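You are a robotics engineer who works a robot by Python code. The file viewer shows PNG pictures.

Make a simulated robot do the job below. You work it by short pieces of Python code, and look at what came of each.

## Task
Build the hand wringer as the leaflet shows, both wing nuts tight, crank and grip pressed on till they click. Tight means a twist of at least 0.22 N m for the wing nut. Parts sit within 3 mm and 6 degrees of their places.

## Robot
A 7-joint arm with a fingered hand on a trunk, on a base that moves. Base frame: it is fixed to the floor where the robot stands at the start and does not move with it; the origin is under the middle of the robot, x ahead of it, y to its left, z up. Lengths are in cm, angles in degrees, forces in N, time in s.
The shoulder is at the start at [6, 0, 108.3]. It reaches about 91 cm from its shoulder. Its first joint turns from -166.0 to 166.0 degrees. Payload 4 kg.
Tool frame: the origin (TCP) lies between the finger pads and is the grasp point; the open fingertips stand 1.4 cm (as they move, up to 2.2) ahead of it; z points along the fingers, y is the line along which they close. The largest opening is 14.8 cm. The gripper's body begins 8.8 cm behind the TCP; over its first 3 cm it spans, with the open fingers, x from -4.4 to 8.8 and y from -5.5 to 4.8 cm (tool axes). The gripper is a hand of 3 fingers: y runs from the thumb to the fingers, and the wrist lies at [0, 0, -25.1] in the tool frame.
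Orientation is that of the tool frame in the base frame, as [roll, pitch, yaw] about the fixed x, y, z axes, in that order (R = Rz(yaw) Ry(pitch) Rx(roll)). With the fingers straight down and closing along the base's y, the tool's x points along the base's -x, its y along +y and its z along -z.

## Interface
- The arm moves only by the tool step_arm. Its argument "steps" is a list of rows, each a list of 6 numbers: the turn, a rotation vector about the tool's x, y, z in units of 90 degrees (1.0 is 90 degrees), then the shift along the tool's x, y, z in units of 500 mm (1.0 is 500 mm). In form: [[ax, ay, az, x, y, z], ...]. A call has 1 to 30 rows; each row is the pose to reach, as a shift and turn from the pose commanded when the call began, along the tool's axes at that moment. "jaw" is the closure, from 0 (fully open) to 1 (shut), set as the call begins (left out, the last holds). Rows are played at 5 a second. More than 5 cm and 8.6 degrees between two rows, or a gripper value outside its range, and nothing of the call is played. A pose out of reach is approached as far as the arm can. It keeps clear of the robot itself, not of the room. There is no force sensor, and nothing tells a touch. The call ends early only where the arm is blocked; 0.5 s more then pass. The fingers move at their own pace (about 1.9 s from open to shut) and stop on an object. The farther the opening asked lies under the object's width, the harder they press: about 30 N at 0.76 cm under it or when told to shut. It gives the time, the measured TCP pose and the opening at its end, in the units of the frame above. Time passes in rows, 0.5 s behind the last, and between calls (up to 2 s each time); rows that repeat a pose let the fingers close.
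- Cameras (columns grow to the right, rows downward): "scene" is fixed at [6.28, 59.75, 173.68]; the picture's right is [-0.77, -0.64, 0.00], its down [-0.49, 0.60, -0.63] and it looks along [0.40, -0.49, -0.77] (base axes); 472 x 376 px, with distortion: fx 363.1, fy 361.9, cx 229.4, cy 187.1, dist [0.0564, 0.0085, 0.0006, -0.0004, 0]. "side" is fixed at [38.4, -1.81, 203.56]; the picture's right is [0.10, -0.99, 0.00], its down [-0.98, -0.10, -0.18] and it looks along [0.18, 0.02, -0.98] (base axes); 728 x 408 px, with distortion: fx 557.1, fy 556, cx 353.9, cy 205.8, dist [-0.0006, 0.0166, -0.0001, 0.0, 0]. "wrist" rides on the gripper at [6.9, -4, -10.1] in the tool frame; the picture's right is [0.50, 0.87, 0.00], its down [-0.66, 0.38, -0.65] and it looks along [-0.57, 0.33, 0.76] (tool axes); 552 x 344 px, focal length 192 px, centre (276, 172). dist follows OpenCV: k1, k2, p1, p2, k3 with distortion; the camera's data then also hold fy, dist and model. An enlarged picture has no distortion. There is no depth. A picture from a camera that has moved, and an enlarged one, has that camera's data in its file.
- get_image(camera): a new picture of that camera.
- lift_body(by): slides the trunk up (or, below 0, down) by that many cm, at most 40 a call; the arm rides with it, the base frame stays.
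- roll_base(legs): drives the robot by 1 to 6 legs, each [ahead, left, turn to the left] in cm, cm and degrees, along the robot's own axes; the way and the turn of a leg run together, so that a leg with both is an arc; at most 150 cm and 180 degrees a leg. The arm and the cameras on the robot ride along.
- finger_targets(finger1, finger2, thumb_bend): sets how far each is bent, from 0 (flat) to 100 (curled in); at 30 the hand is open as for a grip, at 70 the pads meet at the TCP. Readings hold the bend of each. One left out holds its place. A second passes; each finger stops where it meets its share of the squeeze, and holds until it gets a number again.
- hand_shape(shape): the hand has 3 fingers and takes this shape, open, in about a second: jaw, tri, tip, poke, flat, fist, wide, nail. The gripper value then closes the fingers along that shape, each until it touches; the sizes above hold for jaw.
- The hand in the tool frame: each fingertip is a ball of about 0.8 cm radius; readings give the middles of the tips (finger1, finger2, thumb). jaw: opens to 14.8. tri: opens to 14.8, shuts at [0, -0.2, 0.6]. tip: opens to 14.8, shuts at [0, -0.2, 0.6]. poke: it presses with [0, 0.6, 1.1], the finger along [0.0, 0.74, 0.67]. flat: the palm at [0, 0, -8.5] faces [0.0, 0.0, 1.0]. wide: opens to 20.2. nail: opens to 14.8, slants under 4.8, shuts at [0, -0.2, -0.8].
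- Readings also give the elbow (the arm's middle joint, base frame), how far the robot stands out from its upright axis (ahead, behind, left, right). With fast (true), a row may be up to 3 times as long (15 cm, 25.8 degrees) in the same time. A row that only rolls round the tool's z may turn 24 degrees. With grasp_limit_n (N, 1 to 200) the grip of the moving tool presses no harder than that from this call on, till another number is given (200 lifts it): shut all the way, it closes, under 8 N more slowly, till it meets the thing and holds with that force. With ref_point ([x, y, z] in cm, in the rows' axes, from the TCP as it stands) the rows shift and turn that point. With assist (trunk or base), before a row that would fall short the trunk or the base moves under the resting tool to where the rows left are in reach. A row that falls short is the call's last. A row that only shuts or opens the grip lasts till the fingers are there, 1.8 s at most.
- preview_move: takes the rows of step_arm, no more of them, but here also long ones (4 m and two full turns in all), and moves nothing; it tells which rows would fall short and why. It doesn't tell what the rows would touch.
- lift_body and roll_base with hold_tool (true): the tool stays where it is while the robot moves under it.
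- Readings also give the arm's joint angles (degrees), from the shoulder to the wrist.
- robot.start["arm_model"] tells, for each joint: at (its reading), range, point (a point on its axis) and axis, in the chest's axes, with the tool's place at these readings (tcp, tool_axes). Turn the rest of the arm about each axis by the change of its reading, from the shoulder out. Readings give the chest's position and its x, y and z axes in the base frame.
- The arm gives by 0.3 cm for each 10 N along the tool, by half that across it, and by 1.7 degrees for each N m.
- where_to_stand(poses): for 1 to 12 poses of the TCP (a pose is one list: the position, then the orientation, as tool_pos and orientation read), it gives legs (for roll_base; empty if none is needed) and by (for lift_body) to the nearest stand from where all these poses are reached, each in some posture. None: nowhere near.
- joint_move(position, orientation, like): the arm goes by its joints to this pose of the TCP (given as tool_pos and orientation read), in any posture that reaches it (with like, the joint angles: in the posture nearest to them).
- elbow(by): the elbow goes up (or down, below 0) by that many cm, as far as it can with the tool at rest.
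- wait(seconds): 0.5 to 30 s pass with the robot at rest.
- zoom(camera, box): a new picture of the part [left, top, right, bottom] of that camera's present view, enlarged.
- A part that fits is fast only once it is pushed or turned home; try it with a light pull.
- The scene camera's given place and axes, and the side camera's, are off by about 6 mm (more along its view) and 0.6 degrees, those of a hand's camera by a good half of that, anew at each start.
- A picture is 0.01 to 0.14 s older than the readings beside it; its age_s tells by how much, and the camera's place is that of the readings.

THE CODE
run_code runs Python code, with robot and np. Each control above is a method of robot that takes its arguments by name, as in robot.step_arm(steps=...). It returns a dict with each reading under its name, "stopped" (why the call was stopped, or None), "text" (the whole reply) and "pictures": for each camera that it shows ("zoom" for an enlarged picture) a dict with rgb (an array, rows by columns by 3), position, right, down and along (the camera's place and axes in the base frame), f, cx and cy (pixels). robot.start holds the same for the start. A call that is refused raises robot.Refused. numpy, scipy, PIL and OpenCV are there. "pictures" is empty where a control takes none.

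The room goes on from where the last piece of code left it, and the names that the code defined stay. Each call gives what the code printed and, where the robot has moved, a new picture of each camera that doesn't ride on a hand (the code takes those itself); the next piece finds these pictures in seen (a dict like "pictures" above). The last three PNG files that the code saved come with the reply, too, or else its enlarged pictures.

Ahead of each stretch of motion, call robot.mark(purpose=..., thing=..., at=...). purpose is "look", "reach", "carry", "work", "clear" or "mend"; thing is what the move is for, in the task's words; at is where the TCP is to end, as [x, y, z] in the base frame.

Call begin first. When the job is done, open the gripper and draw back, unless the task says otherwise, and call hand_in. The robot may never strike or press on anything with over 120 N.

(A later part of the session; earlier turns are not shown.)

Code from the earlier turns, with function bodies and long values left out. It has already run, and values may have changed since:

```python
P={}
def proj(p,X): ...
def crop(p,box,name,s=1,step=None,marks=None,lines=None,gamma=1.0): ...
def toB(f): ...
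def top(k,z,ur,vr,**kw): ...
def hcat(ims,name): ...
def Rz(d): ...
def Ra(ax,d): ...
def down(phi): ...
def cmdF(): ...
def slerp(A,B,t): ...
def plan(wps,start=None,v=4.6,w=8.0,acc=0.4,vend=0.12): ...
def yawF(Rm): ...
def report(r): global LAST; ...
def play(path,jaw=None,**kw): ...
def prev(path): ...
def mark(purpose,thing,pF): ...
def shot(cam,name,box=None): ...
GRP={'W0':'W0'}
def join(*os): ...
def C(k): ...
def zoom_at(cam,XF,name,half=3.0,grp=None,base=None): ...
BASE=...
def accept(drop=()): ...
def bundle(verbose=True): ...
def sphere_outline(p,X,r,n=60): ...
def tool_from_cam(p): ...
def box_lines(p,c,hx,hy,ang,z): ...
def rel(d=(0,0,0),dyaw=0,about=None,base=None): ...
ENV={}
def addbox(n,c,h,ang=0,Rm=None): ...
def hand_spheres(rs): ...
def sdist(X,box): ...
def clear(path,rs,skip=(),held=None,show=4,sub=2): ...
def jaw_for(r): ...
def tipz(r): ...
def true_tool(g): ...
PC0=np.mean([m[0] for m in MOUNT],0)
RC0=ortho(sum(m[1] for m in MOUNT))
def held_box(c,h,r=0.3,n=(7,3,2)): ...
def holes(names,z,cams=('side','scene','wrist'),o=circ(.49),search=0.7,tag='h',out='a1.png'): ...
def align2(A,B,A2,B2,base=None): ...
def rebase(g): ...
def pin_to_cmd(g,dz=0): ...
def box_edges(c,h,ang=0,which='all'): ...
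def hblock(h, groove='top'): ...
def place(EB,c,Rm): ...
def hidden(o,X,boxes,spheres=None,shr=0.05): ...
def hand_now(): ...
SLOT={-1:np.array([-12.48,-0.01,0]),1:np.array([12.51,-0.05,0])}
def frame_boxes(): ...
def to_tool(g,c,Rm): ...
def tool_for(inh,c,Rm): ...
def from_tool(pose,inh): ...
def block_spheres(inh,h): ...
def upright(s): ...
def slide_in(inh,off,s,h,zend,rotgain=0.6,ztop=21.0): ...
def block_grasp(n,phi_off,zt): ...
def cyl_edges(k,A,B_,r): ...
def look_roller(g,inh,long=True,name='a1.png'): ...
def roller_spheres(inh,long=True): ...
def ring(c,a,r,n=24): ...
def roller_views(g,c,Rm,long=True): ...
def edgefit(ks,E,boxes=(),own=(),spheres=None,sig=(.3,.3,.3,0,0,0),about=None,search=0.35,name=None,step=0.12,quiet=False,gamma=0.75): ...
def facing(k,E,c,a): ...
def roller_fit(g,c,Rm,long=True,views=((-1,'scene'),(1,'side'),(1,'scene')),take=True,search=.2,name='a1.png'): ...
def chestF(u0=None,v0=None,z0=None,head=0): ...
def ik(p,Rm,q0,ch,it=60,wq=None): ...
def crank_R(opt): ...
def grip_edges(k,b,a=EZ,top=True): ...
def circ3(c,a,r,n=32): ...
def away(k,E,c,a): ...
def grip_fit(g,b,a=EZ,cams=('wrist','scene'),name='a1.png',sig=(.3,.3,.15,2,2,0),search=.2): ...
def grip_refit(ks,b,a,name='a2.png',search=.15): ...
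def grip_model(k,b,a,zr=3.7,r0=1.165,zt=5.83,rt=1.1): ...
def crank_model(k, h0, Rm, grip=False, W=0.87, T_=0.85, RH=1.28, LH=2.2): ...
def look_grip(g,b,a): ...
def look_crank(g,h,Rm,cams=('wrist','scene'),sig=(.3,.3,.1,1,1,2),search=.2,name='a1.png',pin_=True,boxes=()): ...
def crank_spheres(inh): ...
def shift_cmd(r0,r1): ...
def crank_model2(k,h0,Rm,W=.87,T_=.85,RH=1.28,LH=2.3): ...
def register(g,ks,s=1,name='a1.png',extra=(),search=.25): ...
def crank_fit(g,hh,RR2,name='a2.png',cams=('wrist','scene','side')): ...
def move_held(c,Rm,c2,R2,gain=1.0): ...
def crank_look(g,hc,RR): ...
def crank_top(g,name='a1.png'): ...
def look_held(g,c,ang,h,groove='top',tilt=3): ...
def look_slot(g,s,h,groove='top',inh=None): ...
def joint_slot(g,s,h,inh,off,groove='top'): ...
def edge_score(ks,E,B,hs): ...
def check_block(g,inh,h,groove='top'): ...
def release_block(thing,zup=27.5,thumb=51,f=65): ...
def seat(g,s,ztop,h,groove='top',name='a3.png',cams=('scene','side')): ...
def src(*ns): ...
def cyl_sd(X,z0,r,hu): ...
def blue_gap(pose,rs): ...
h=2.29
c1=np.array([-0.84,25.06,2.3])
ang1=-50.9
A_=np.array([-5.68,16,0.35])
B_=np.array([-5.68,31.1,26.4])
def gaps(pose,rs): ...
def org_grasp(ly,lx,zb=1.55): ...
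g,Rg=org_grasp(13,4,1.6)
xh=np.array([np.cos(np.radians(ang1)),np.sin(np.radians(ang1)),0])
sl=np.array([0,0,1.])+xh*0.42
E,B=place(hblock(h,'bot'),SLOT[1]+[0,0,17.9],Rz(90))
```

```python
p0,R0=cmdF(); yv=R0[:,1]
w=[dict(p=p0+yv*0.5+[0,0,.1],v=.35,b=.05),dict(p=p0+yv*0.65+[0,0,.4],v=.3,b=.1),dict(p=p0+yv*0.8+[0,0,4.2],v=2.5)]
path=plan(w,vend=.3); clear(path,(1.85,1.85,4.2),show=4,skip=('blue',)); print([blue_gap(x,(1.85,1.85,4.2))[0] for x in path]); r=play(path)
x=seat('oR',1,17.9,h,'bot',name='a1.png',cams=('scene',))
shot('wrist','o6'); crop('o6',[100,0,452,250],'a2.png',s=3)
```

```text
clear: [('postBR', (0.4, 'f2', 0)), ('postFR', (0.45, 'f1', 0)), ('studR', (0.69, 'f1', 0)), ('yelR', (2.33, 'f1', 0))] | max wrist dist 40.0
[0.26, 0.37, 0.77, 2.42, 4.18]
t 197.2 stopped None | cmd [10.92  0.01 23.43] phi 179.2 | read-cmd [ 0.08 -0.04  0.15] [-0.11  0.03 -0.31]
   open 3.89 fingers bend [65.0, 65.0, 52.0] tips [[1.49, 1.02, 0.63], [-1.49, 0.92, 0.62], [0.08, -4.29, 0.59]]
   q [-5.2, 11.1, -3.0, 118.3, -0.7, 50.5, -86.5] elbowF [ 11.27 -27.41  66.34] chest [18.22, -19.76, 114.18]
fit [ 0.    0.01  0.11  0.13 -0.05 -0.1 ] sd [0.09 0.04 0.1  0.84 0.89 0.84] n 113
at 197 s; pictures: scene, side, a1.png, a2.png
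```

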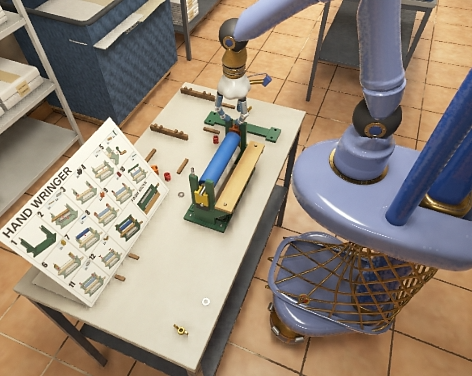

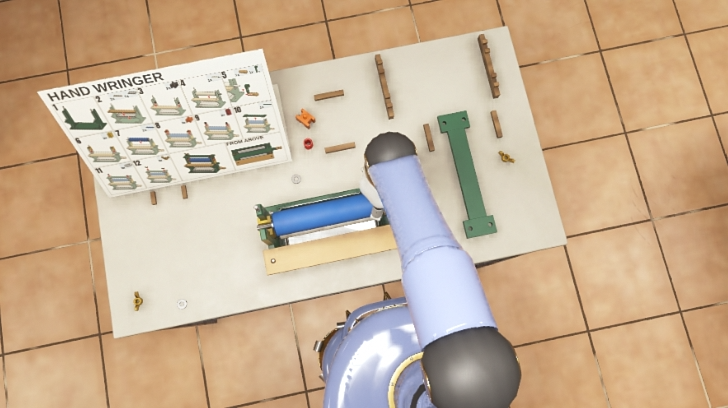

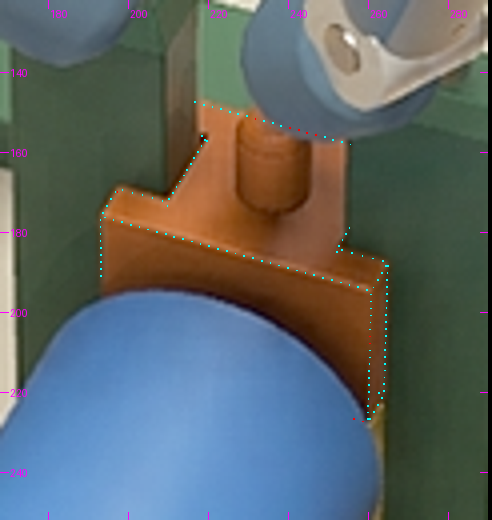

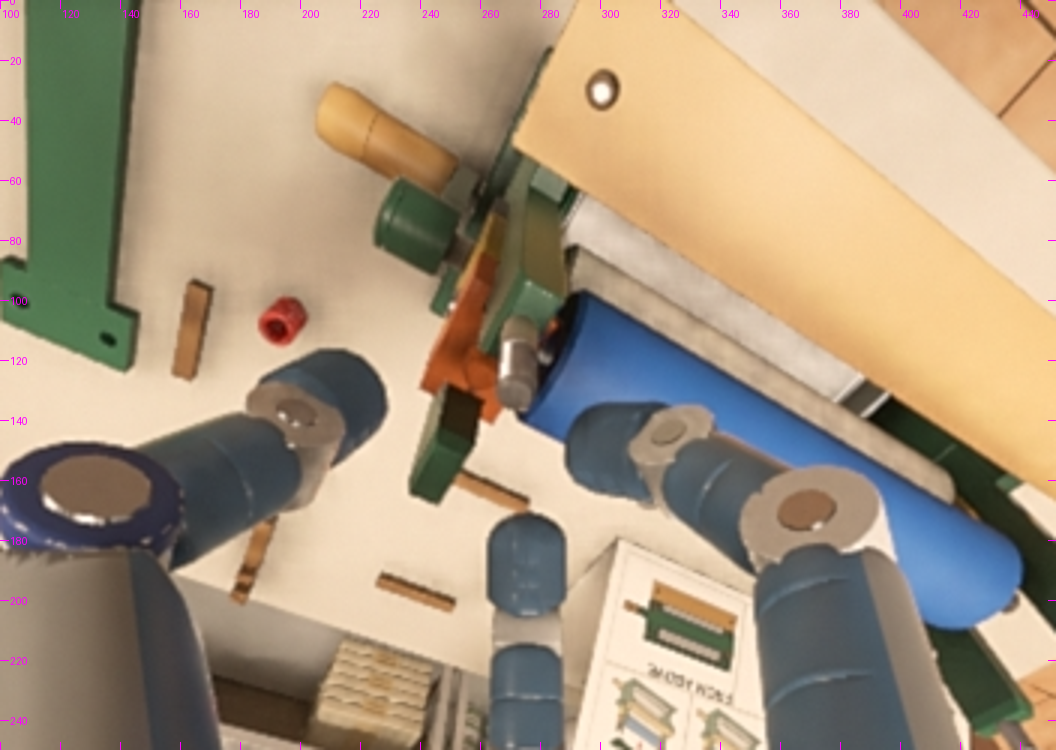

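```python
addbox('orgR',SLOT[1]+[0,0,16.8],[1.88,1.26,1.15],90); addbox('pegR',SLOT[1]+[0,0,18.6],[.5,.5,.65])
p0,R0=cmdF(); pre=g+sl*4.3
w=[dict(p=[9.5,8,23.5],R=slerp(R0,Rg,.3),b=5),dict(p=g+sl*8.5+[2.5,0,0],R=Rg,b=3),dict(p=pre,v=2.2)]
path=plan(w); clear(path,(1.75,1.75,4.25),show=5); prev(path)
mark('reach','left orange block',g)
r=play(path)
shot('wrist','o7'); GRP['o7']='o7'; pin_to_cmd('o7'); c=c1.copy()
zoom_at('wrist',c-[0,0,1],'o7z',half=4,grp='o7',base=P['o7'])
E,B=place(hblock(2.29,'bot'),c,Rz(ang1)); x=edgefit(['o7z'],E,own=B,spheres=hand_now(),sig=(.3,.3,.1,0,0,2),about=c,search=.3,name='a1.png')
crop('o7',[0,0,552,344],'a2.png',s=2)
shot('side','n3s',[235,40,375,185]); crop('n3s',[150,0,600,408],'a3.png',s=1.7)
```

```text
clear: [('leaf', (0.92, 'f2', 9)), ('postBR', (1.55, 'th', 0)), ('studR', (1.81, 'f1', 0)), ('postFR', (2.1, 'f1', 0)), ('spr1', (2.24, 'f1', 9))] | max wrist dist 57.2
10 rows; every row is in reach
fingertips at the last pose, as now bent (base frame): [[75.5, 11.8, 86.0], [77.2, 14.1, 86.6], [80.7, 10.2, 86.0]]
t 199.7 stopped None | cmd [-0.81 22.56  6.59] phi -140.3 | read-cmd [ 0.2  -0.02 -0.13] [-0.23 -0.19  0.17]
   open 3.82 fingers bend [65.0, 65.0, 52.0] tips [[1.5, 0.95, 0.58], [-1.49, 0.92, 0.62], [0.01, -4.11, 0.57]]
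   q [-2.8, 57.8, 9.2, 72.9, 3.5, 41.0, -124.9] elbowF [10.2  -7.25 48.89] chest [18.06, -19.85, 114.26]
fit [-0.09 -0.09  0.07  0.   -0.    0.36] sd [0.05 0.03 0.07 0.   0.   0.44] n 220
at 200 s; pictures: scene, side, a1.png, a2.png, a3.png
```

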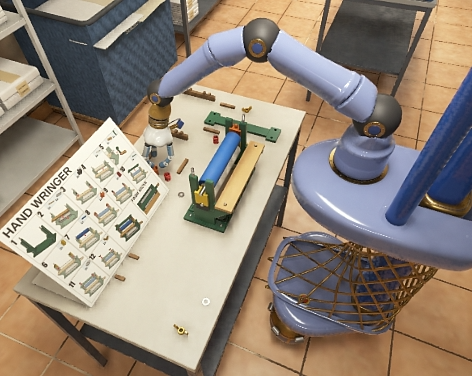

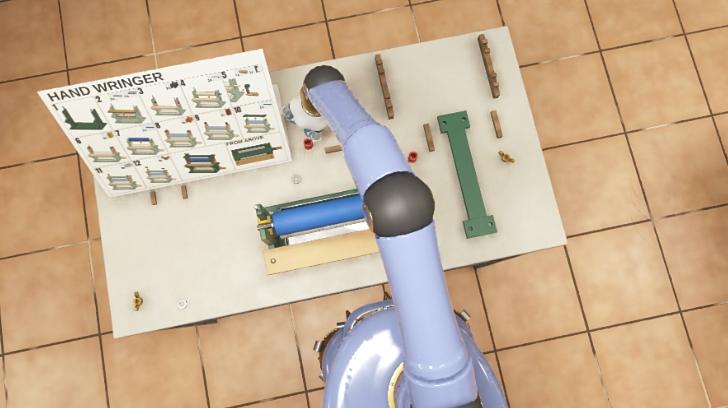

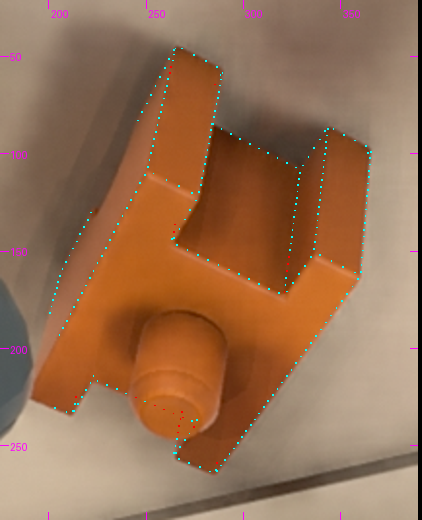

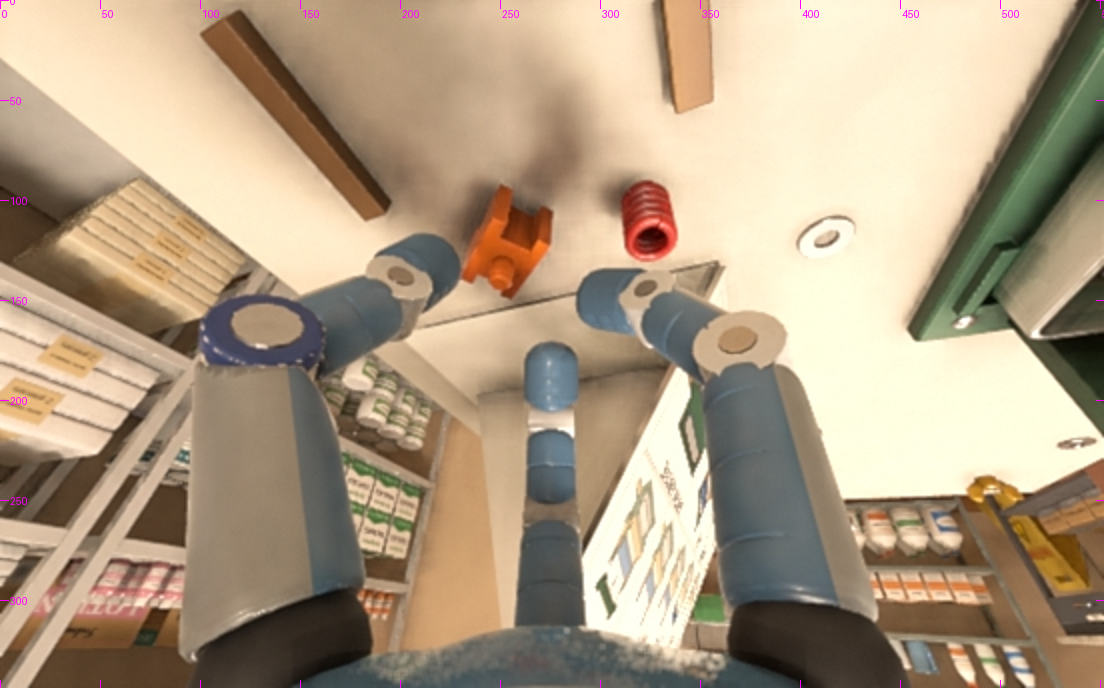

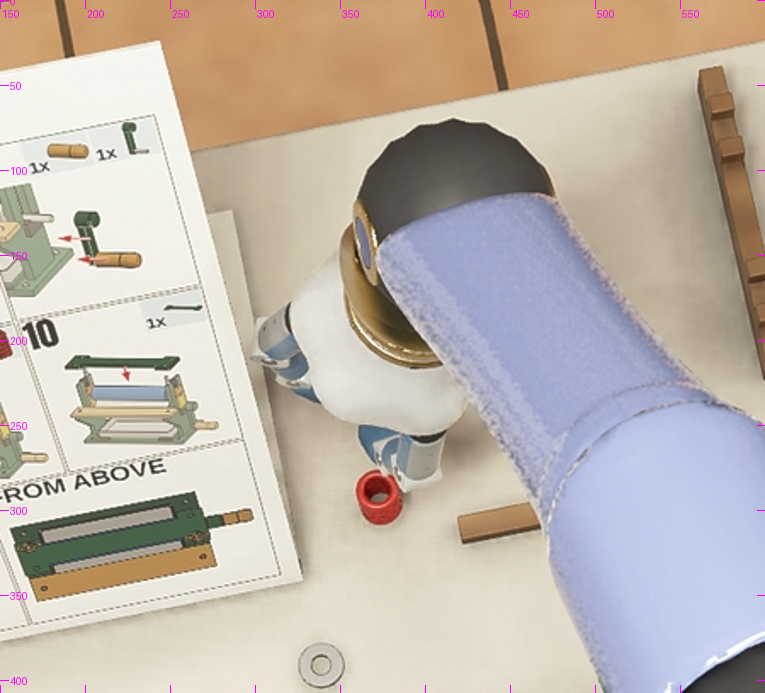

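```python
d=np.array([x[0],x[1],0.02]); g2=g+d; yh=Rg[:,1]*[1,1,0]
w=[dict(p=g2+sl*2.5,v=1.3,b=.5),dict(p=g2+sl*.25,v=1.1,b=.2),dict(p=g2-yh*.33,v=.4)]
path=plan(w); clear(path,(1.75,1.75,4.2),show=5); r=play(path)
r=robot.finger_targets(thumb_bend=66); report(r)
INH=look_held('o8',c1+d,ang1,2.29,'bot')
shot('wrist','o8b'); crop('o8b',[120,0,432,250],'a2.png',s=3)
```

```text
clear: [('org1', (0.05, 'f1', 4)), ('spr1', (0.61, 'f1', 2)), ('table', (0.62, 'th', 4)), ('leaf', (0.77, 'f2', 1)), ('org1peg', (0.96, 'th', 3))] | max wrist dist 59.4
t 201.1 stopped None | cmd [-1.78 24.08  2.31] phi -140.3 | read-cmd [ 0.09 -0.02 -0.01] [-0.29 -0.11  0.19]
   open 3.69 fingers bend [65.0, 65.0, 52.0] tips [[1.38, 0.91, 0.55], [-1.49, 0.92, 0.62], [0.01, -4.11, 0.57]]
   q [-4.1, 65.4, 9.1, 65.4, 2.8, 40.8, -124.3] elbowF [ 9.17 -5.66 44.89] chest [18.07, -19.82, 114.24]
t 202.5 stopped None | cmd [-1.78 24.08  2.31] phi -140.3 | read-cmd [ 0.23 -0.   -0.02] [-0.03 -0.28  0.03]
   open 2.67 fingers bend [64.0, 64.0, 62.0] tips [[1.53, 1.16, 0.55], [-1.47, 1.06, 0.57], [0.03, -2.83, 0.94]]
   q [-4.0, 65.3, 9.1, 65.6, 2.8, 40.6, -124.3] elbowF [ 9.58 -5.46 44.68] chest [18.06, -19.85, 114.26]
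fit [ 0.01 -0.02  0.02  0.1   0.    0.24] sd [0.07 0.04 0.07 1.   1.07 0.93] n 133
in hand [-0.31 -0.72 -0.04] tilt in F [-0.48 -0.37]
at 202 s; pictures: scene, side, a1.png, a2.png
```

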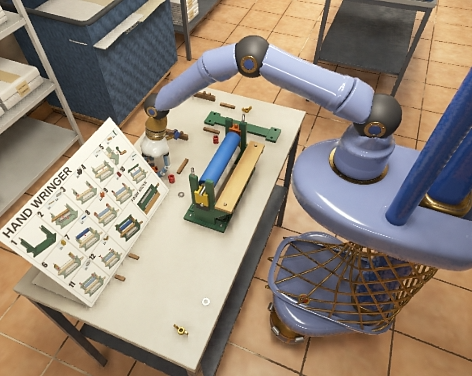

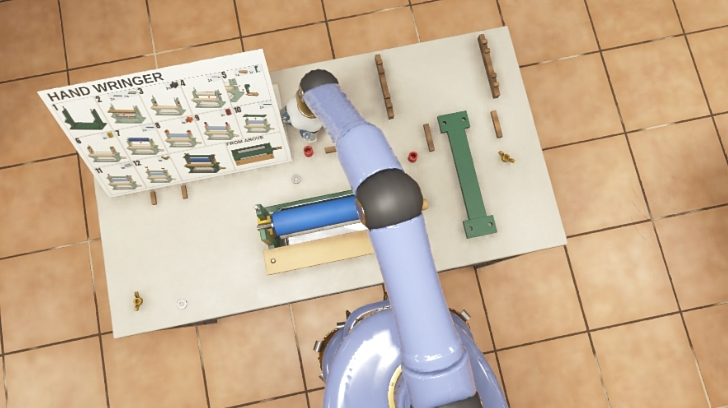

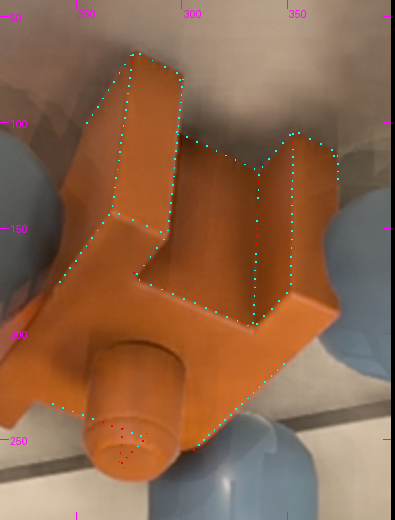

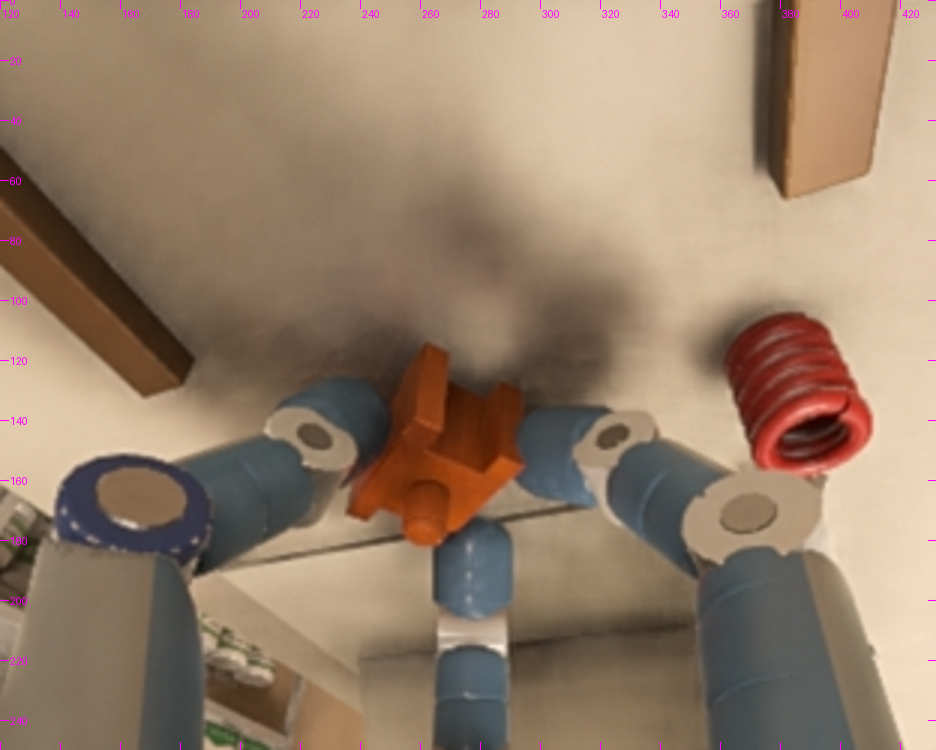

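```python
c=np.array([-1.6,17.5,2.65]); zoom_at('side',c,'s1s',half=4,base=BASE['side']); zoom_at('scene',c,'s1c',half=5,base=BASE['scene']); zoom_at('wrist',c-[0,0,1],'o8s',half=3,grp='o8',base=P['o8'])
hcat([top('s1s',2.65,[-5,2],[14,22],s=70),crop('s1c',[90,40,390,340],None,s=1.9)],'a1.png'); crop('o8s',[0,0,552,344],'a2.png',s=1.6)
```

```text
at 202 s; pictures: a1.png, a2.png
```

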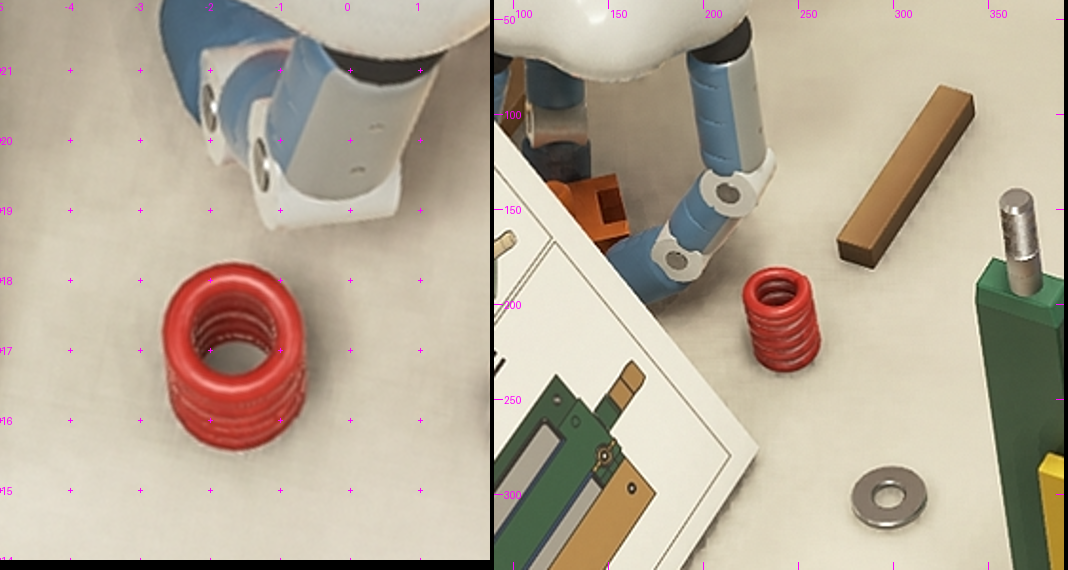

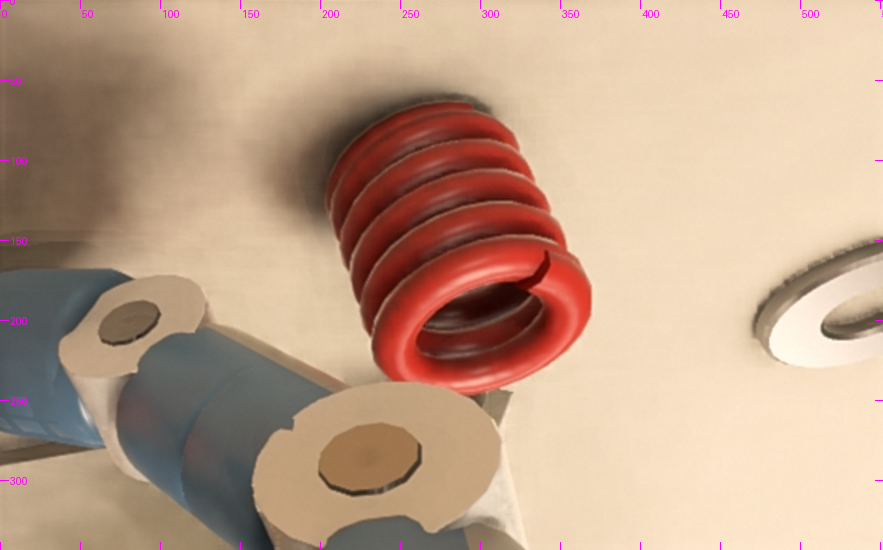

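```python
def cap(k,uv,d,off=0.95):
    p=P[k]; ray=np.array([(uv[0]-p['cx'])/p['f'],(uv[1]-p['cy'])/p['f'],1.0]); rt=RC0@ray; d=np.array([d[0],d[1],0]); n=np.array([d[1],-d[0],0]); n*=np.sign(n@PC0)
    t=(off-n@PC0)/(n@rt); X=PC0+t*rt; return np.round([X@d,X[2]],2)
f1=(.866,.5); th=(0,-1)
for off in(.8,1.0):
    print('65',cap('o7',(323,144),f1,off),cap('o7',(368.5,170),f1,off),'| 52',cap('o7',(199,137.5),th,off),cap('o7',(133.5,163),th,off),'| 47',cap('b1w',(378.5,123.5),f1,off),cap('b1w',(426.5,163.5),f1,off),cap('b1w',(184.5,132),th,off),cap('b1w',(116.5,163),th,off))
    print('thumb 62 loaded',cap('o8b',(120+316/3,437/3),th,off),cap('o8b',(120+137/3,497/3),th,off))
print(PC0,RC0)
```

```text
Traceback (most recent call last):
  File "code131", line 7, in <module>
    print('65',cap('o7',(323,144),f1,off),cap('o7',(368.5,170),f1,off),'| 52',cap('o7',(199,137.5),th,off),cap('o7',(133.5,163),th,off),'| 47',cap('b1w',(378.5,123.5),f1,off),cap('b1w',(426.5,163.5),f1,off),cap('b1w',(184.5,132),th,off),cap('b1w',(116.5,163),th,off))
                                                                              ~~~^^^^^^^^^^^^^^^^^^^^^^^^^
  File "code131", line 3, in cap
    p=P[k]; ray=np.array([(uv[0]-p['cx'])/p['f'],(uv[1]-p['cy'])/p['f'],1.0]); rt=RC0@ray; d=np.array([d[0],d[1],0]); n=np.array([d[1],-d[0],0]); n*=np.sign(n@PC0)
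                                                                                                                                                  ^^^^^^^^^^^^^^^^^
numpy._core._exceptions._UFuncOutputCastingError: Cannot cast ufunc 'multiply' output from dtype('float64') to dtype('int64') with casting rule 'same_kind'
at 202 s; pictures: none, as the robot has not moved
```

```python
th=(0.,-1.)
for off in(.8,1.0):
    print('65',cap('o7',(323,144),f1,off),cap('o7',(368.5,170),f1,off),'| 52',cap('o7',(199,137.5),th,off),cap('o7',(133.5,163),th,off),'| 47',cap('b1w',(378.5,123.5),f1,off),cap('b1w',(426.5,163.5),f1,off),cap('b1w',(184.5,132),th,off),cap('b1w',(116.5,163),th,off))
    print('thumb 62 loaded',cap('o8b',(120+316/3,437/3),th,off),cap('o8b',(120+137/3,497/3),th,off))
for r_ in(1.75,4.1,5.1):
    S,N=hand_spheres(r_); print(r_,[(round(-s[1],2),round(s[2],2)) for s,n in zip(S,N) if n=='th'][3:7:3])
for k in('s1c','s1s'):
    p=C(k); hs=hand_now(); uv=proj(p,toB(hs[:,:3])); rad=hs[:,3]*p['f']/np.linalg.norm(toB(hs[:,:3])-p['position'],axis=1); t=np.linspace(0,6.29,20)
    crop(k,[0,0,472,376] if k=='s1c' else [150,0,600,408],'a1.png' if k=='s1c' else 'a2.png',s=2,lines=[np.c_[a[0]+b*np.cos(t),a[1]+b*np.sin(t)] for a,b in zip(uv[:33],rad[:33])])
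```

```text
65 [ 3.38 -1.53] [ 4.69 -4.41] | 52 [ 4.69 -1.97] [ 6.09 -4.86] | 47 [ 6.05 -1.86] [ 6.36 -5.06] [ 5.36 -2.03] [ 6.48 -5.1 ]
thumb 62 loaded [ 3.41 -1.7 ] [ 5.2  -4.45]
65 [ 3.41 -1.81] [ 4.67 -4.6 ] | 52 [ 4.67 -2.24] [ 6.02 -5.03] | 47 [ 5.98 -2.14] [ 6.28 -5.22] [ 5.31 -2.3 ] [ 6.39 -5.27]
thumb 62 loaded [ 3.42 -1.98] [ 5.15 -4.64]
1.75 [(np.float64(1.9), np.float64(-1.7)), (np.float64(4.16), np.float64(-4.1))]
4.1 [(np.float64(4.25), np.float64(-1.7)), (np.float64(5.98), np.float64(-4.51))]
5.1 [(np.float64(5.25), np.float64(-1.7)), (np.float64(6.46), np.float64(-4.77))]
at 202 s; pictures: a1.png, a2.png
```

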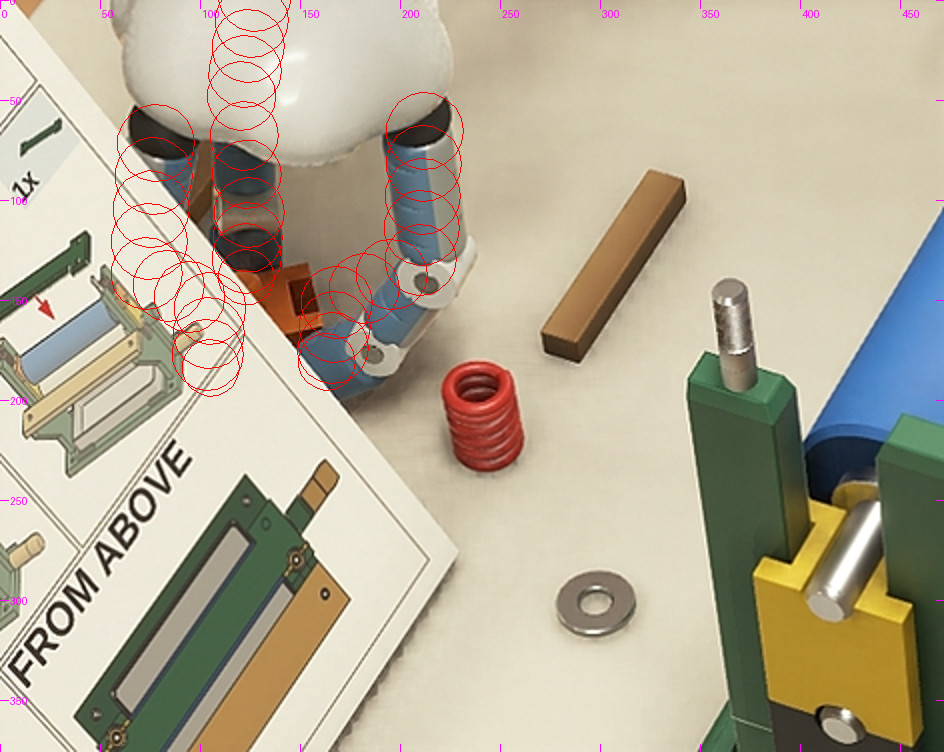

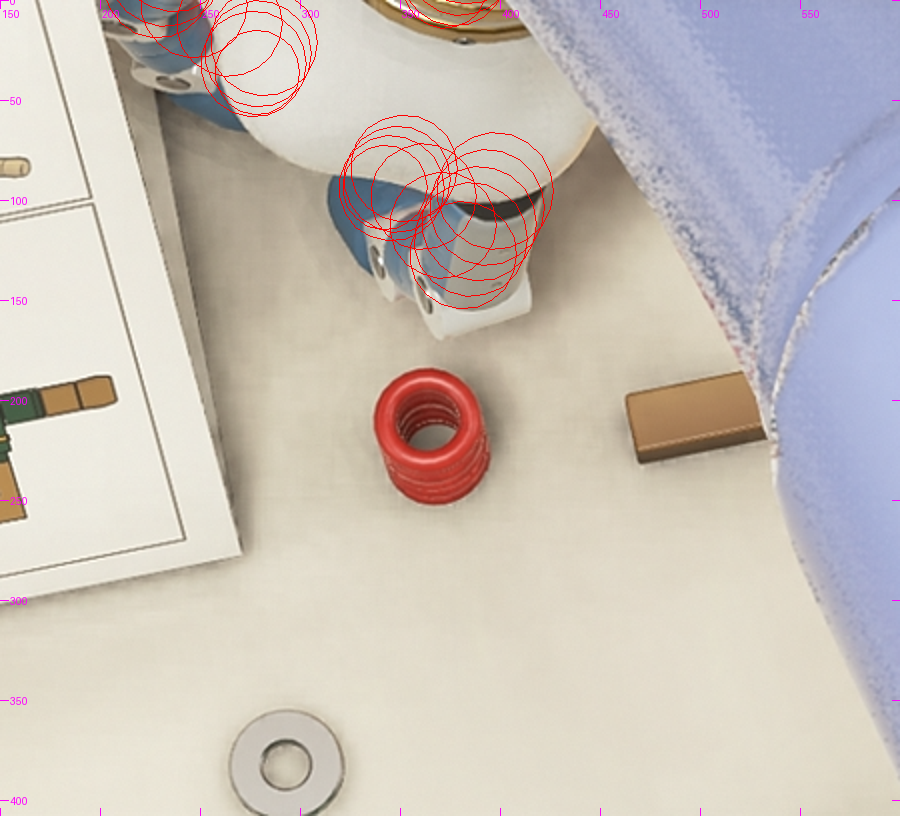

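```python
def hand_spheres(rs):
    S=[];N=[]
    for nm,d,r in zip(('f1','f2','th'),((.866,.5),(-.866,.5),(0,-1)),rs if np.ndim(rs) else [rs]*3):
        s=np.radians(max(0,36-5.2*(r-1.8)) if nm!='th' else min(30,max(0,12-6*(r-4.1))))
        zt=tipz(r); tip=np.array([r,zt]); dj=tip+2.75*np.array([np.sin(s),-np.cos(s)]); b=np.array([4.1,-8.6]); v=dj-b; Ld=np.linalg.norm(v); n=np.array([v[1],-v[0]])/Ld
        l1,l2=4.12,3.17; a=(l1*l1-l2*l2+Ld*Ld)/(2*Ld); mj=b+v/Ld*a+n*np.sqrt(max(l1*l1-a*a,0))
        pts=[(tip,.82)]+[(tip+(dj-tip)*t,rr) for t,rr in((.25,.95),(.6,1.0),(1,1.05))]+[(dj+(mj-dj)*t,rr) for t,rr in((.33,.95),(.66,.95),(1,1.25))]+[(mj+(b-mj)*t,1.05) for t in(.25,.5,.75,1)]
        for q,rr in pts: S.append([d[0]*q[0],d[1]*q[0],q[1],rr]); N.append(nm)
    for a in range(0,360,30):
        for z in(-9.7,-12): S.append([3.6*np.cos(np.radians(a)),3.6*np.sin(np.radians(a)),z,1.25]); N.append('palm')
    for a in range(0,360,60): S.append([1.6*np.cos(np.radians(a)),1.6*np.sin(np.radians(a)),-9.7,1.2]); N.append('palm')
    S.append([0,0,-9.7,1.2]); N.append('palm')
    for z in(-15,-18,-21): S.append([0,0,z,3.7]); N.append('wrist')
    S.append([0,0,-25.1,4.5]); N.append('wrist'); S.append([7.4,-4.3,-10.9,1.7]); N.append('cam'); S.append([5.5,-3.2,-12.2,1.2]); N.append('cam')
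    return np.array(S),N
shot('side','n4s',[235,30,345,185]); shot('scene','n4c',[95,105,200,215])
x=edgefit(['n4s','n4c'],[(A_,B_)],sig=(.3,.3,.3,1,1,1),search=.4)
k='s1c'; p=C(k); hs=hand_now(); uv=proj(p,toB(hs[:,:3])); rad=hs[:,3]*p['f']/np.linalg.norm(toB(hs[:,:3])-p['position'],axis=1); t=np.linspace(0,6.29,20)
crop(k,[40,20,340,260],'a1.png',s=3,lines=[np.c_[a[0]+b*np.cos(t),a[1]+b*np.sin(t)] for a,b in zip(uv[:11],rad[:11])])
addbox('spr1',[-1.65,17.25,1.35],[1.0,1.0,1.4]); ENV.pop('org1',None); ENV.pop('org1peg',None)
p0,R0=cmdF(); pe,Re=tool_for(INH,SLOT[-1]+[-0.05,0,21.65+h],Rz(-90)); print(pe,yawF(Re),Re[:,2])
w=[dict(p=p0+[.35,0,.8],v=.8,b=.4),dict(p=p0+[2.5,-.3,4],v=2.0,b=1.5),dict(p=[1.5,14,19],R=slerp(R0,Re,.5),b=5),dict(p=pe+[5.5,4,4.0],R=Re,b=3),dict(p=pe+[.0,-.1,3.7],v=2.6,b=1.2),dict(p=pe,v=1.2)]
path=plan(w); clear(path,(1.85,1.85,2.8),held=block_spheres(INH,h),show=7); prev(path)
```

```text
fit [-0.02 -0.06  0.03  0.01 -0.04  0.03] sd [0.02 0.15 0.26 0.23 0.51 0.87] n 483
[-13.25  -0.32  23.89] -178.9549838352742 [-0.08  0.22 -0.97]
clear: [('studL', (0.36, 'held', 15)), ('postFL', (0.66, 'held', 15)), ('postBL', (0.66, 'held', 15)), ('table', (0.85, 'held', 0)), ('leaf', (1.29, 'f2', 0)), ('spr1', (1.58, 'f1', 0)), ('sup2', (2.95, 'th', 0))] | max wrist dist 59.2
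16 rows; every row is in reach
fingertips at the last pose, as now bent (base frame): [[49.9, 18.0, 103.3], [52.8, 18.8, 103.9], [52.6, 14.8, 103.0]]
at 202 s; pictures: scene, side, a1.png
```

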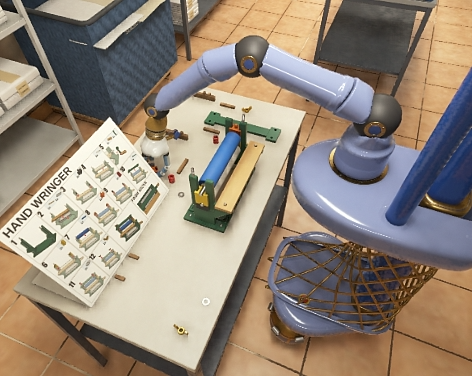

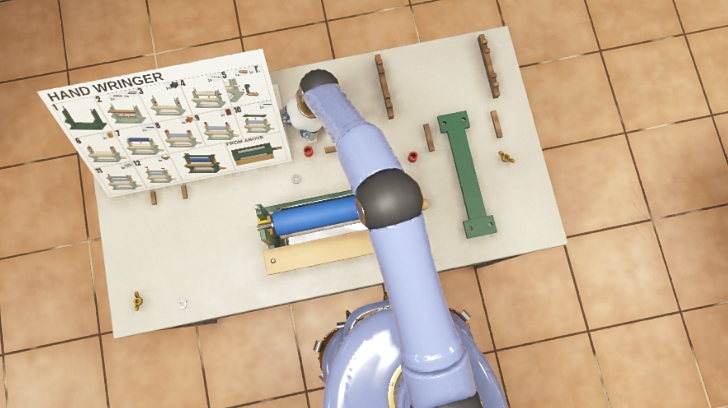

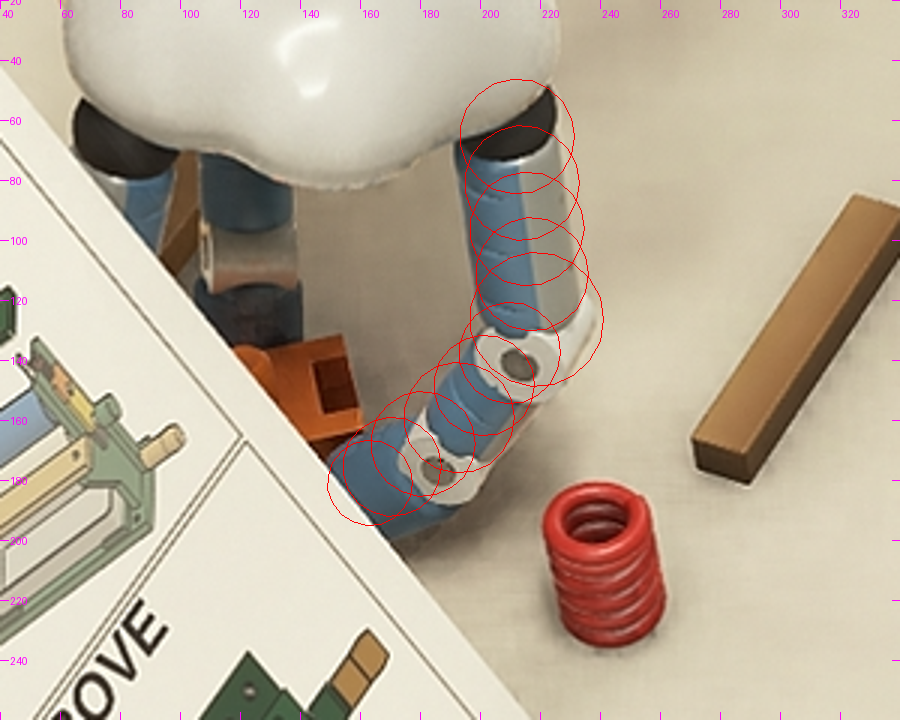

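```python
mark('carry','left orange block',pe-[0,0,4.3])
r=play(path)
inh,off=look_slot('o9',-1,h,'bot',INH); inh=joint_slot('o9',-1,h,inh,off,'bot')
```

```text
t 206.3 stopped None | cmd [-13.25  -0.32  23.89] phi -179.0 | read-cmd [ 0.1   0.04 -0.2 ] [0.08 0.13 0.09]
   open 2.66 fingers bend [64.0, 65.0, 62.0] tips [[1.53, 1.16, 0.55], [-1.47, 1.06, 0.57], [0.03, -2.83, 0.94]]
   q [-35.9, 14.0, 0.6, 115.0, -6.0, 37.9, -50.0] elbowF [  5.27 -27.92  66.01] chest [18.08, -19.76, 114.16]
fit [ 0.01 -0.01  0.01  0.38  0.4  -0.12] sd [0.03 0.06 0.05 1.   0.91 0.68] n 171
fit [-0.14 -0.04 -0.02 -0.    0.    0.  ] sd [0.03 0.06 0.08 0.   0.   0.  ] n 182
block bottom rel. slot [ 0.07  0.08 21.68] rot [ 1.15  2.19 -0.71] | scene check [-0.12 -0.03 -0.05]
  start -0.25 [ 0.14 -0.02 21.81] score 2.683
  start 0 [ 0.03  0.11 21.59] score 3.298
  start 0.25 [ 0.03  0.11 21.58] score 3.288
joint: bottom rel. slot [ 0.03  0.11 21.59] rot [ 0.49  2.1  -0.28]
at 206 s; pictures: scene, side, a2.png, a1.png
```

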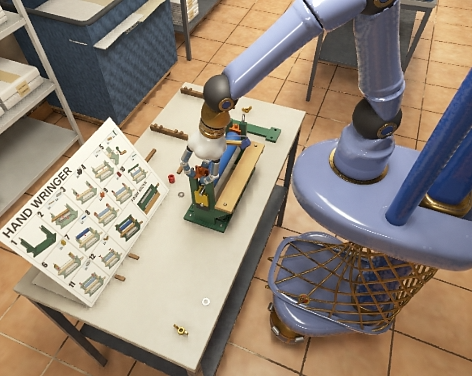

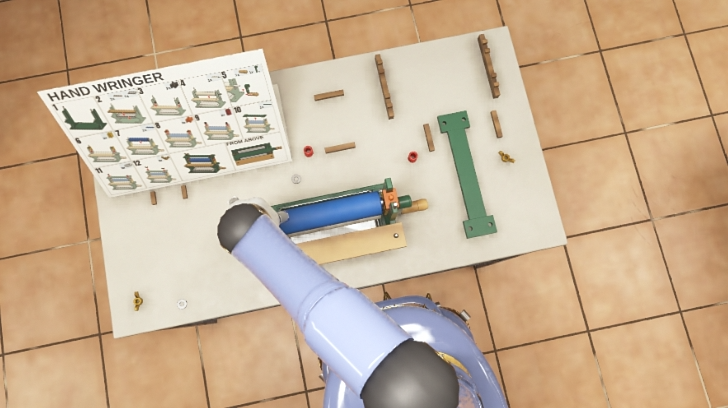

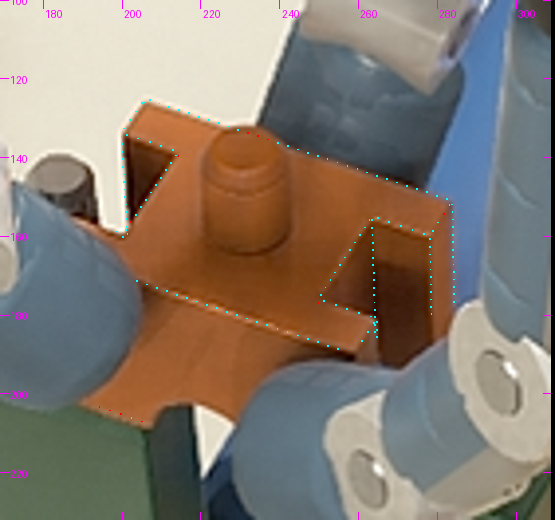

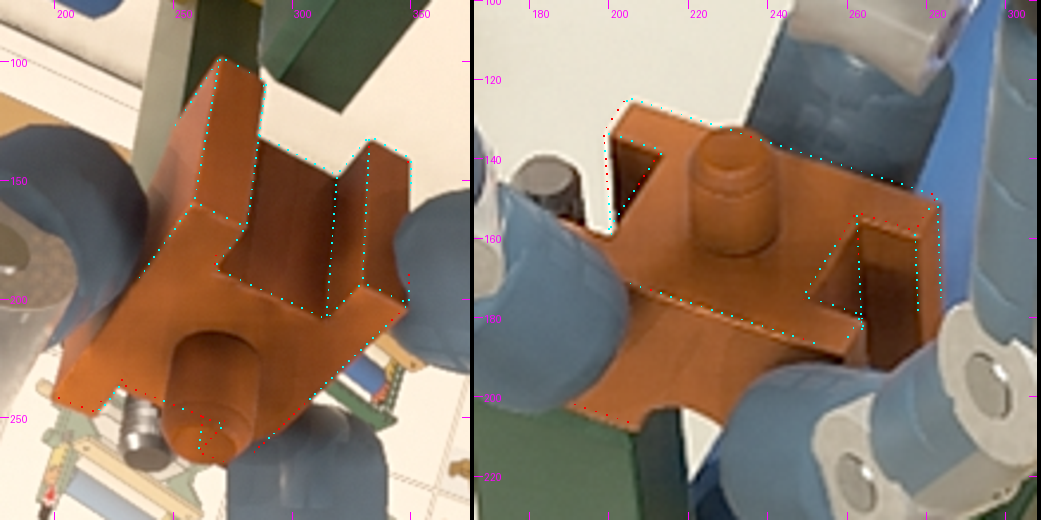

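```python
true_tool_last=true_tool('o9'); w=slide_in(inh,off+[0.03,0.04,0],-1,h,20.05,0.7)
path=plan(w); pz,Rz_=path[-1]; tb=pz+Rz_@[0,-2.83,0.94]; print(tb,cyl_sd(tb[None],15.6,2.37,10.6)-.82); r=play(path)
check_block('o10',inh,h,'bot')
```

```text
[-10.54  -0.11  18.98] [0.19]
t 207.9 stopped None | cmd [-13.31  -0.38  20.05] phi -178.7 | read-cmd [-0.01 -0.07 -0.15] [ 0.03  0.13 -0.32]
   open 2.66 fingers bend [64.0, 65.0, 62.0] tips [[1.53, 1.16, 0.55], [-1.47, 1.06, 0.57], [0.03, -2.83, 0.94]]
   q [-37.2, 18.6, 0.0, 116.4, -8.7, 33.3, -46.9] elbowF [  3.47 -26.12  64.52] chest [18.08, -19.77, 114.17]
fit [ 0.04 -0.03  0.09  0.59  0.33 -0.32] sd [0.04 0.1  0.09 1.36 1.12 0.83] n 111
at 208 s; pictures: scene, side, a1.png, a2.png
```

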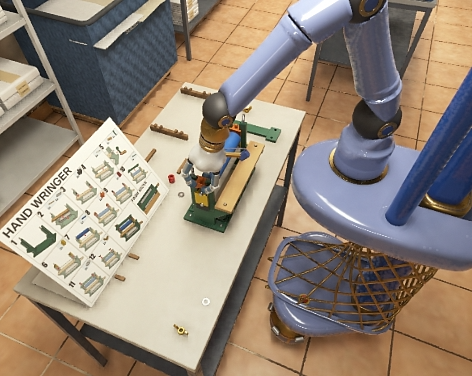

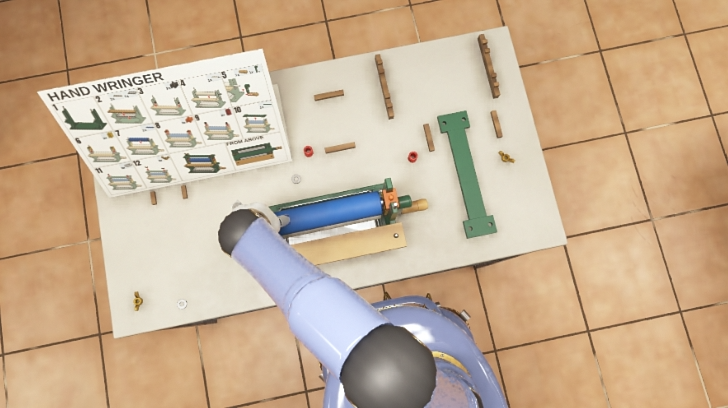

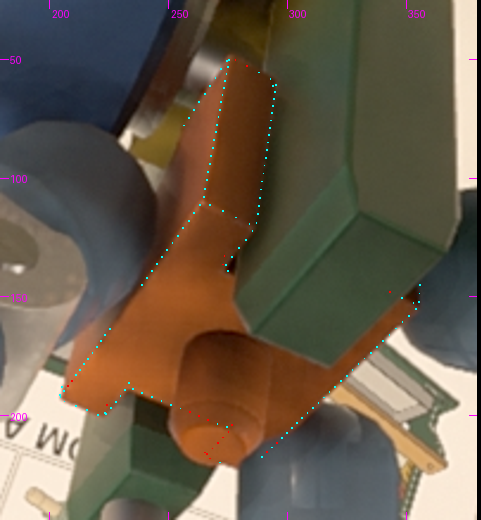

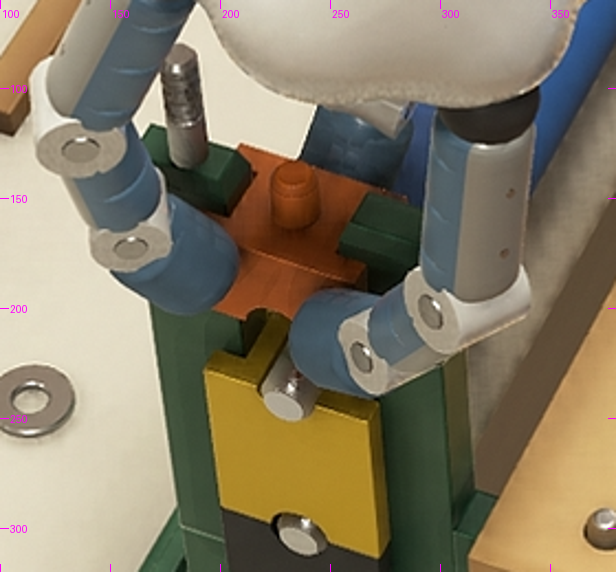

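```python
p0,R0=cmdF(); yv=R0[:,1]*[1,1,0]
w=[dict(p=p0+yv*0.5+[0,0,.1],v=.35,b=.05),dict(p=p0+yv*0.6+[0,0,.4],v=.3,b=.1),dict(p=p0+yv*0.6+[0,0,3.5],v=2.5,b=1.5),dict(p=p0+yv*0.0+[0,0,6.6],v=2.5)]
path=plan(w,vend=.3); clear(path,(1.85,1.85,4.2),show=4,skip=('blue',)); print([blue_gap(x,(1.85,1.85,4.2))[0] for x in path])
release_block('left orange block',zup=26.6,thumb=52,f=65.5); r=play(path)
x=seat('oL',-1,17.92,h,'bot',name='a1.png',cams=('scene',))
```

```text
clear: [('postFL', (0.68, 'f1', 0)), ('postBL', (0.71, 'f2', 0)), ('studL', (1.06, 'f2', 0)), ('yelL', (2.87, 'f1', 0))] | max wrist dist 43.2
[0.51, 0.65, 1.18, 3.01, 5.22, 7.05]
t 208.9 stopped None | cmd [-13.31  -0.38  20.05] phi -178.7 | read-cmd [-0.27  0.02  0.03] [ 0.13  0.33 -0.17]
   open 3.49 fingers bend [65.0, 65.0, 55.0] tips [[1.57, 0.79, 0.62], [-1.5, 0.8, 0.64], [0.02, -4.02, 0.81]]
   q [-37.2, 18.5, 0.1, 116.4, -8.7, 33.2, -46.9] elbowF [  3.47 -26.12  64.52] chest [18.04, -19.67, 114.14]
t 210.5 stopped None | cmd [-13.31  -0.38  26.65] phi -178.7 | read-cmd [ 0.19  0.16 -0.  ] [ 0.23  0.13 -0.32]
   open 3.74 fingers bend [65.0, 65.0, 52.0] tips [[1.51, 0.91, 0.58], [-1.46, 0.93, 0.57], [0.02, -4.08, 0.58]]
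   q [-36.1, 12.3, 1.1, 111.5, -7.1, 44.3, -49.2] elbowF [  5.65 -29.04  65.94] chest [18.08, -19.77, 114.26]
fit [ 0.02 -0.05  0.05 -0.01 -0.08  0.38] sd [0.08 0.05 0.12 0.82 0.85 0.74] n 127
at 211 s; pictures: scene, side, a1.png
```

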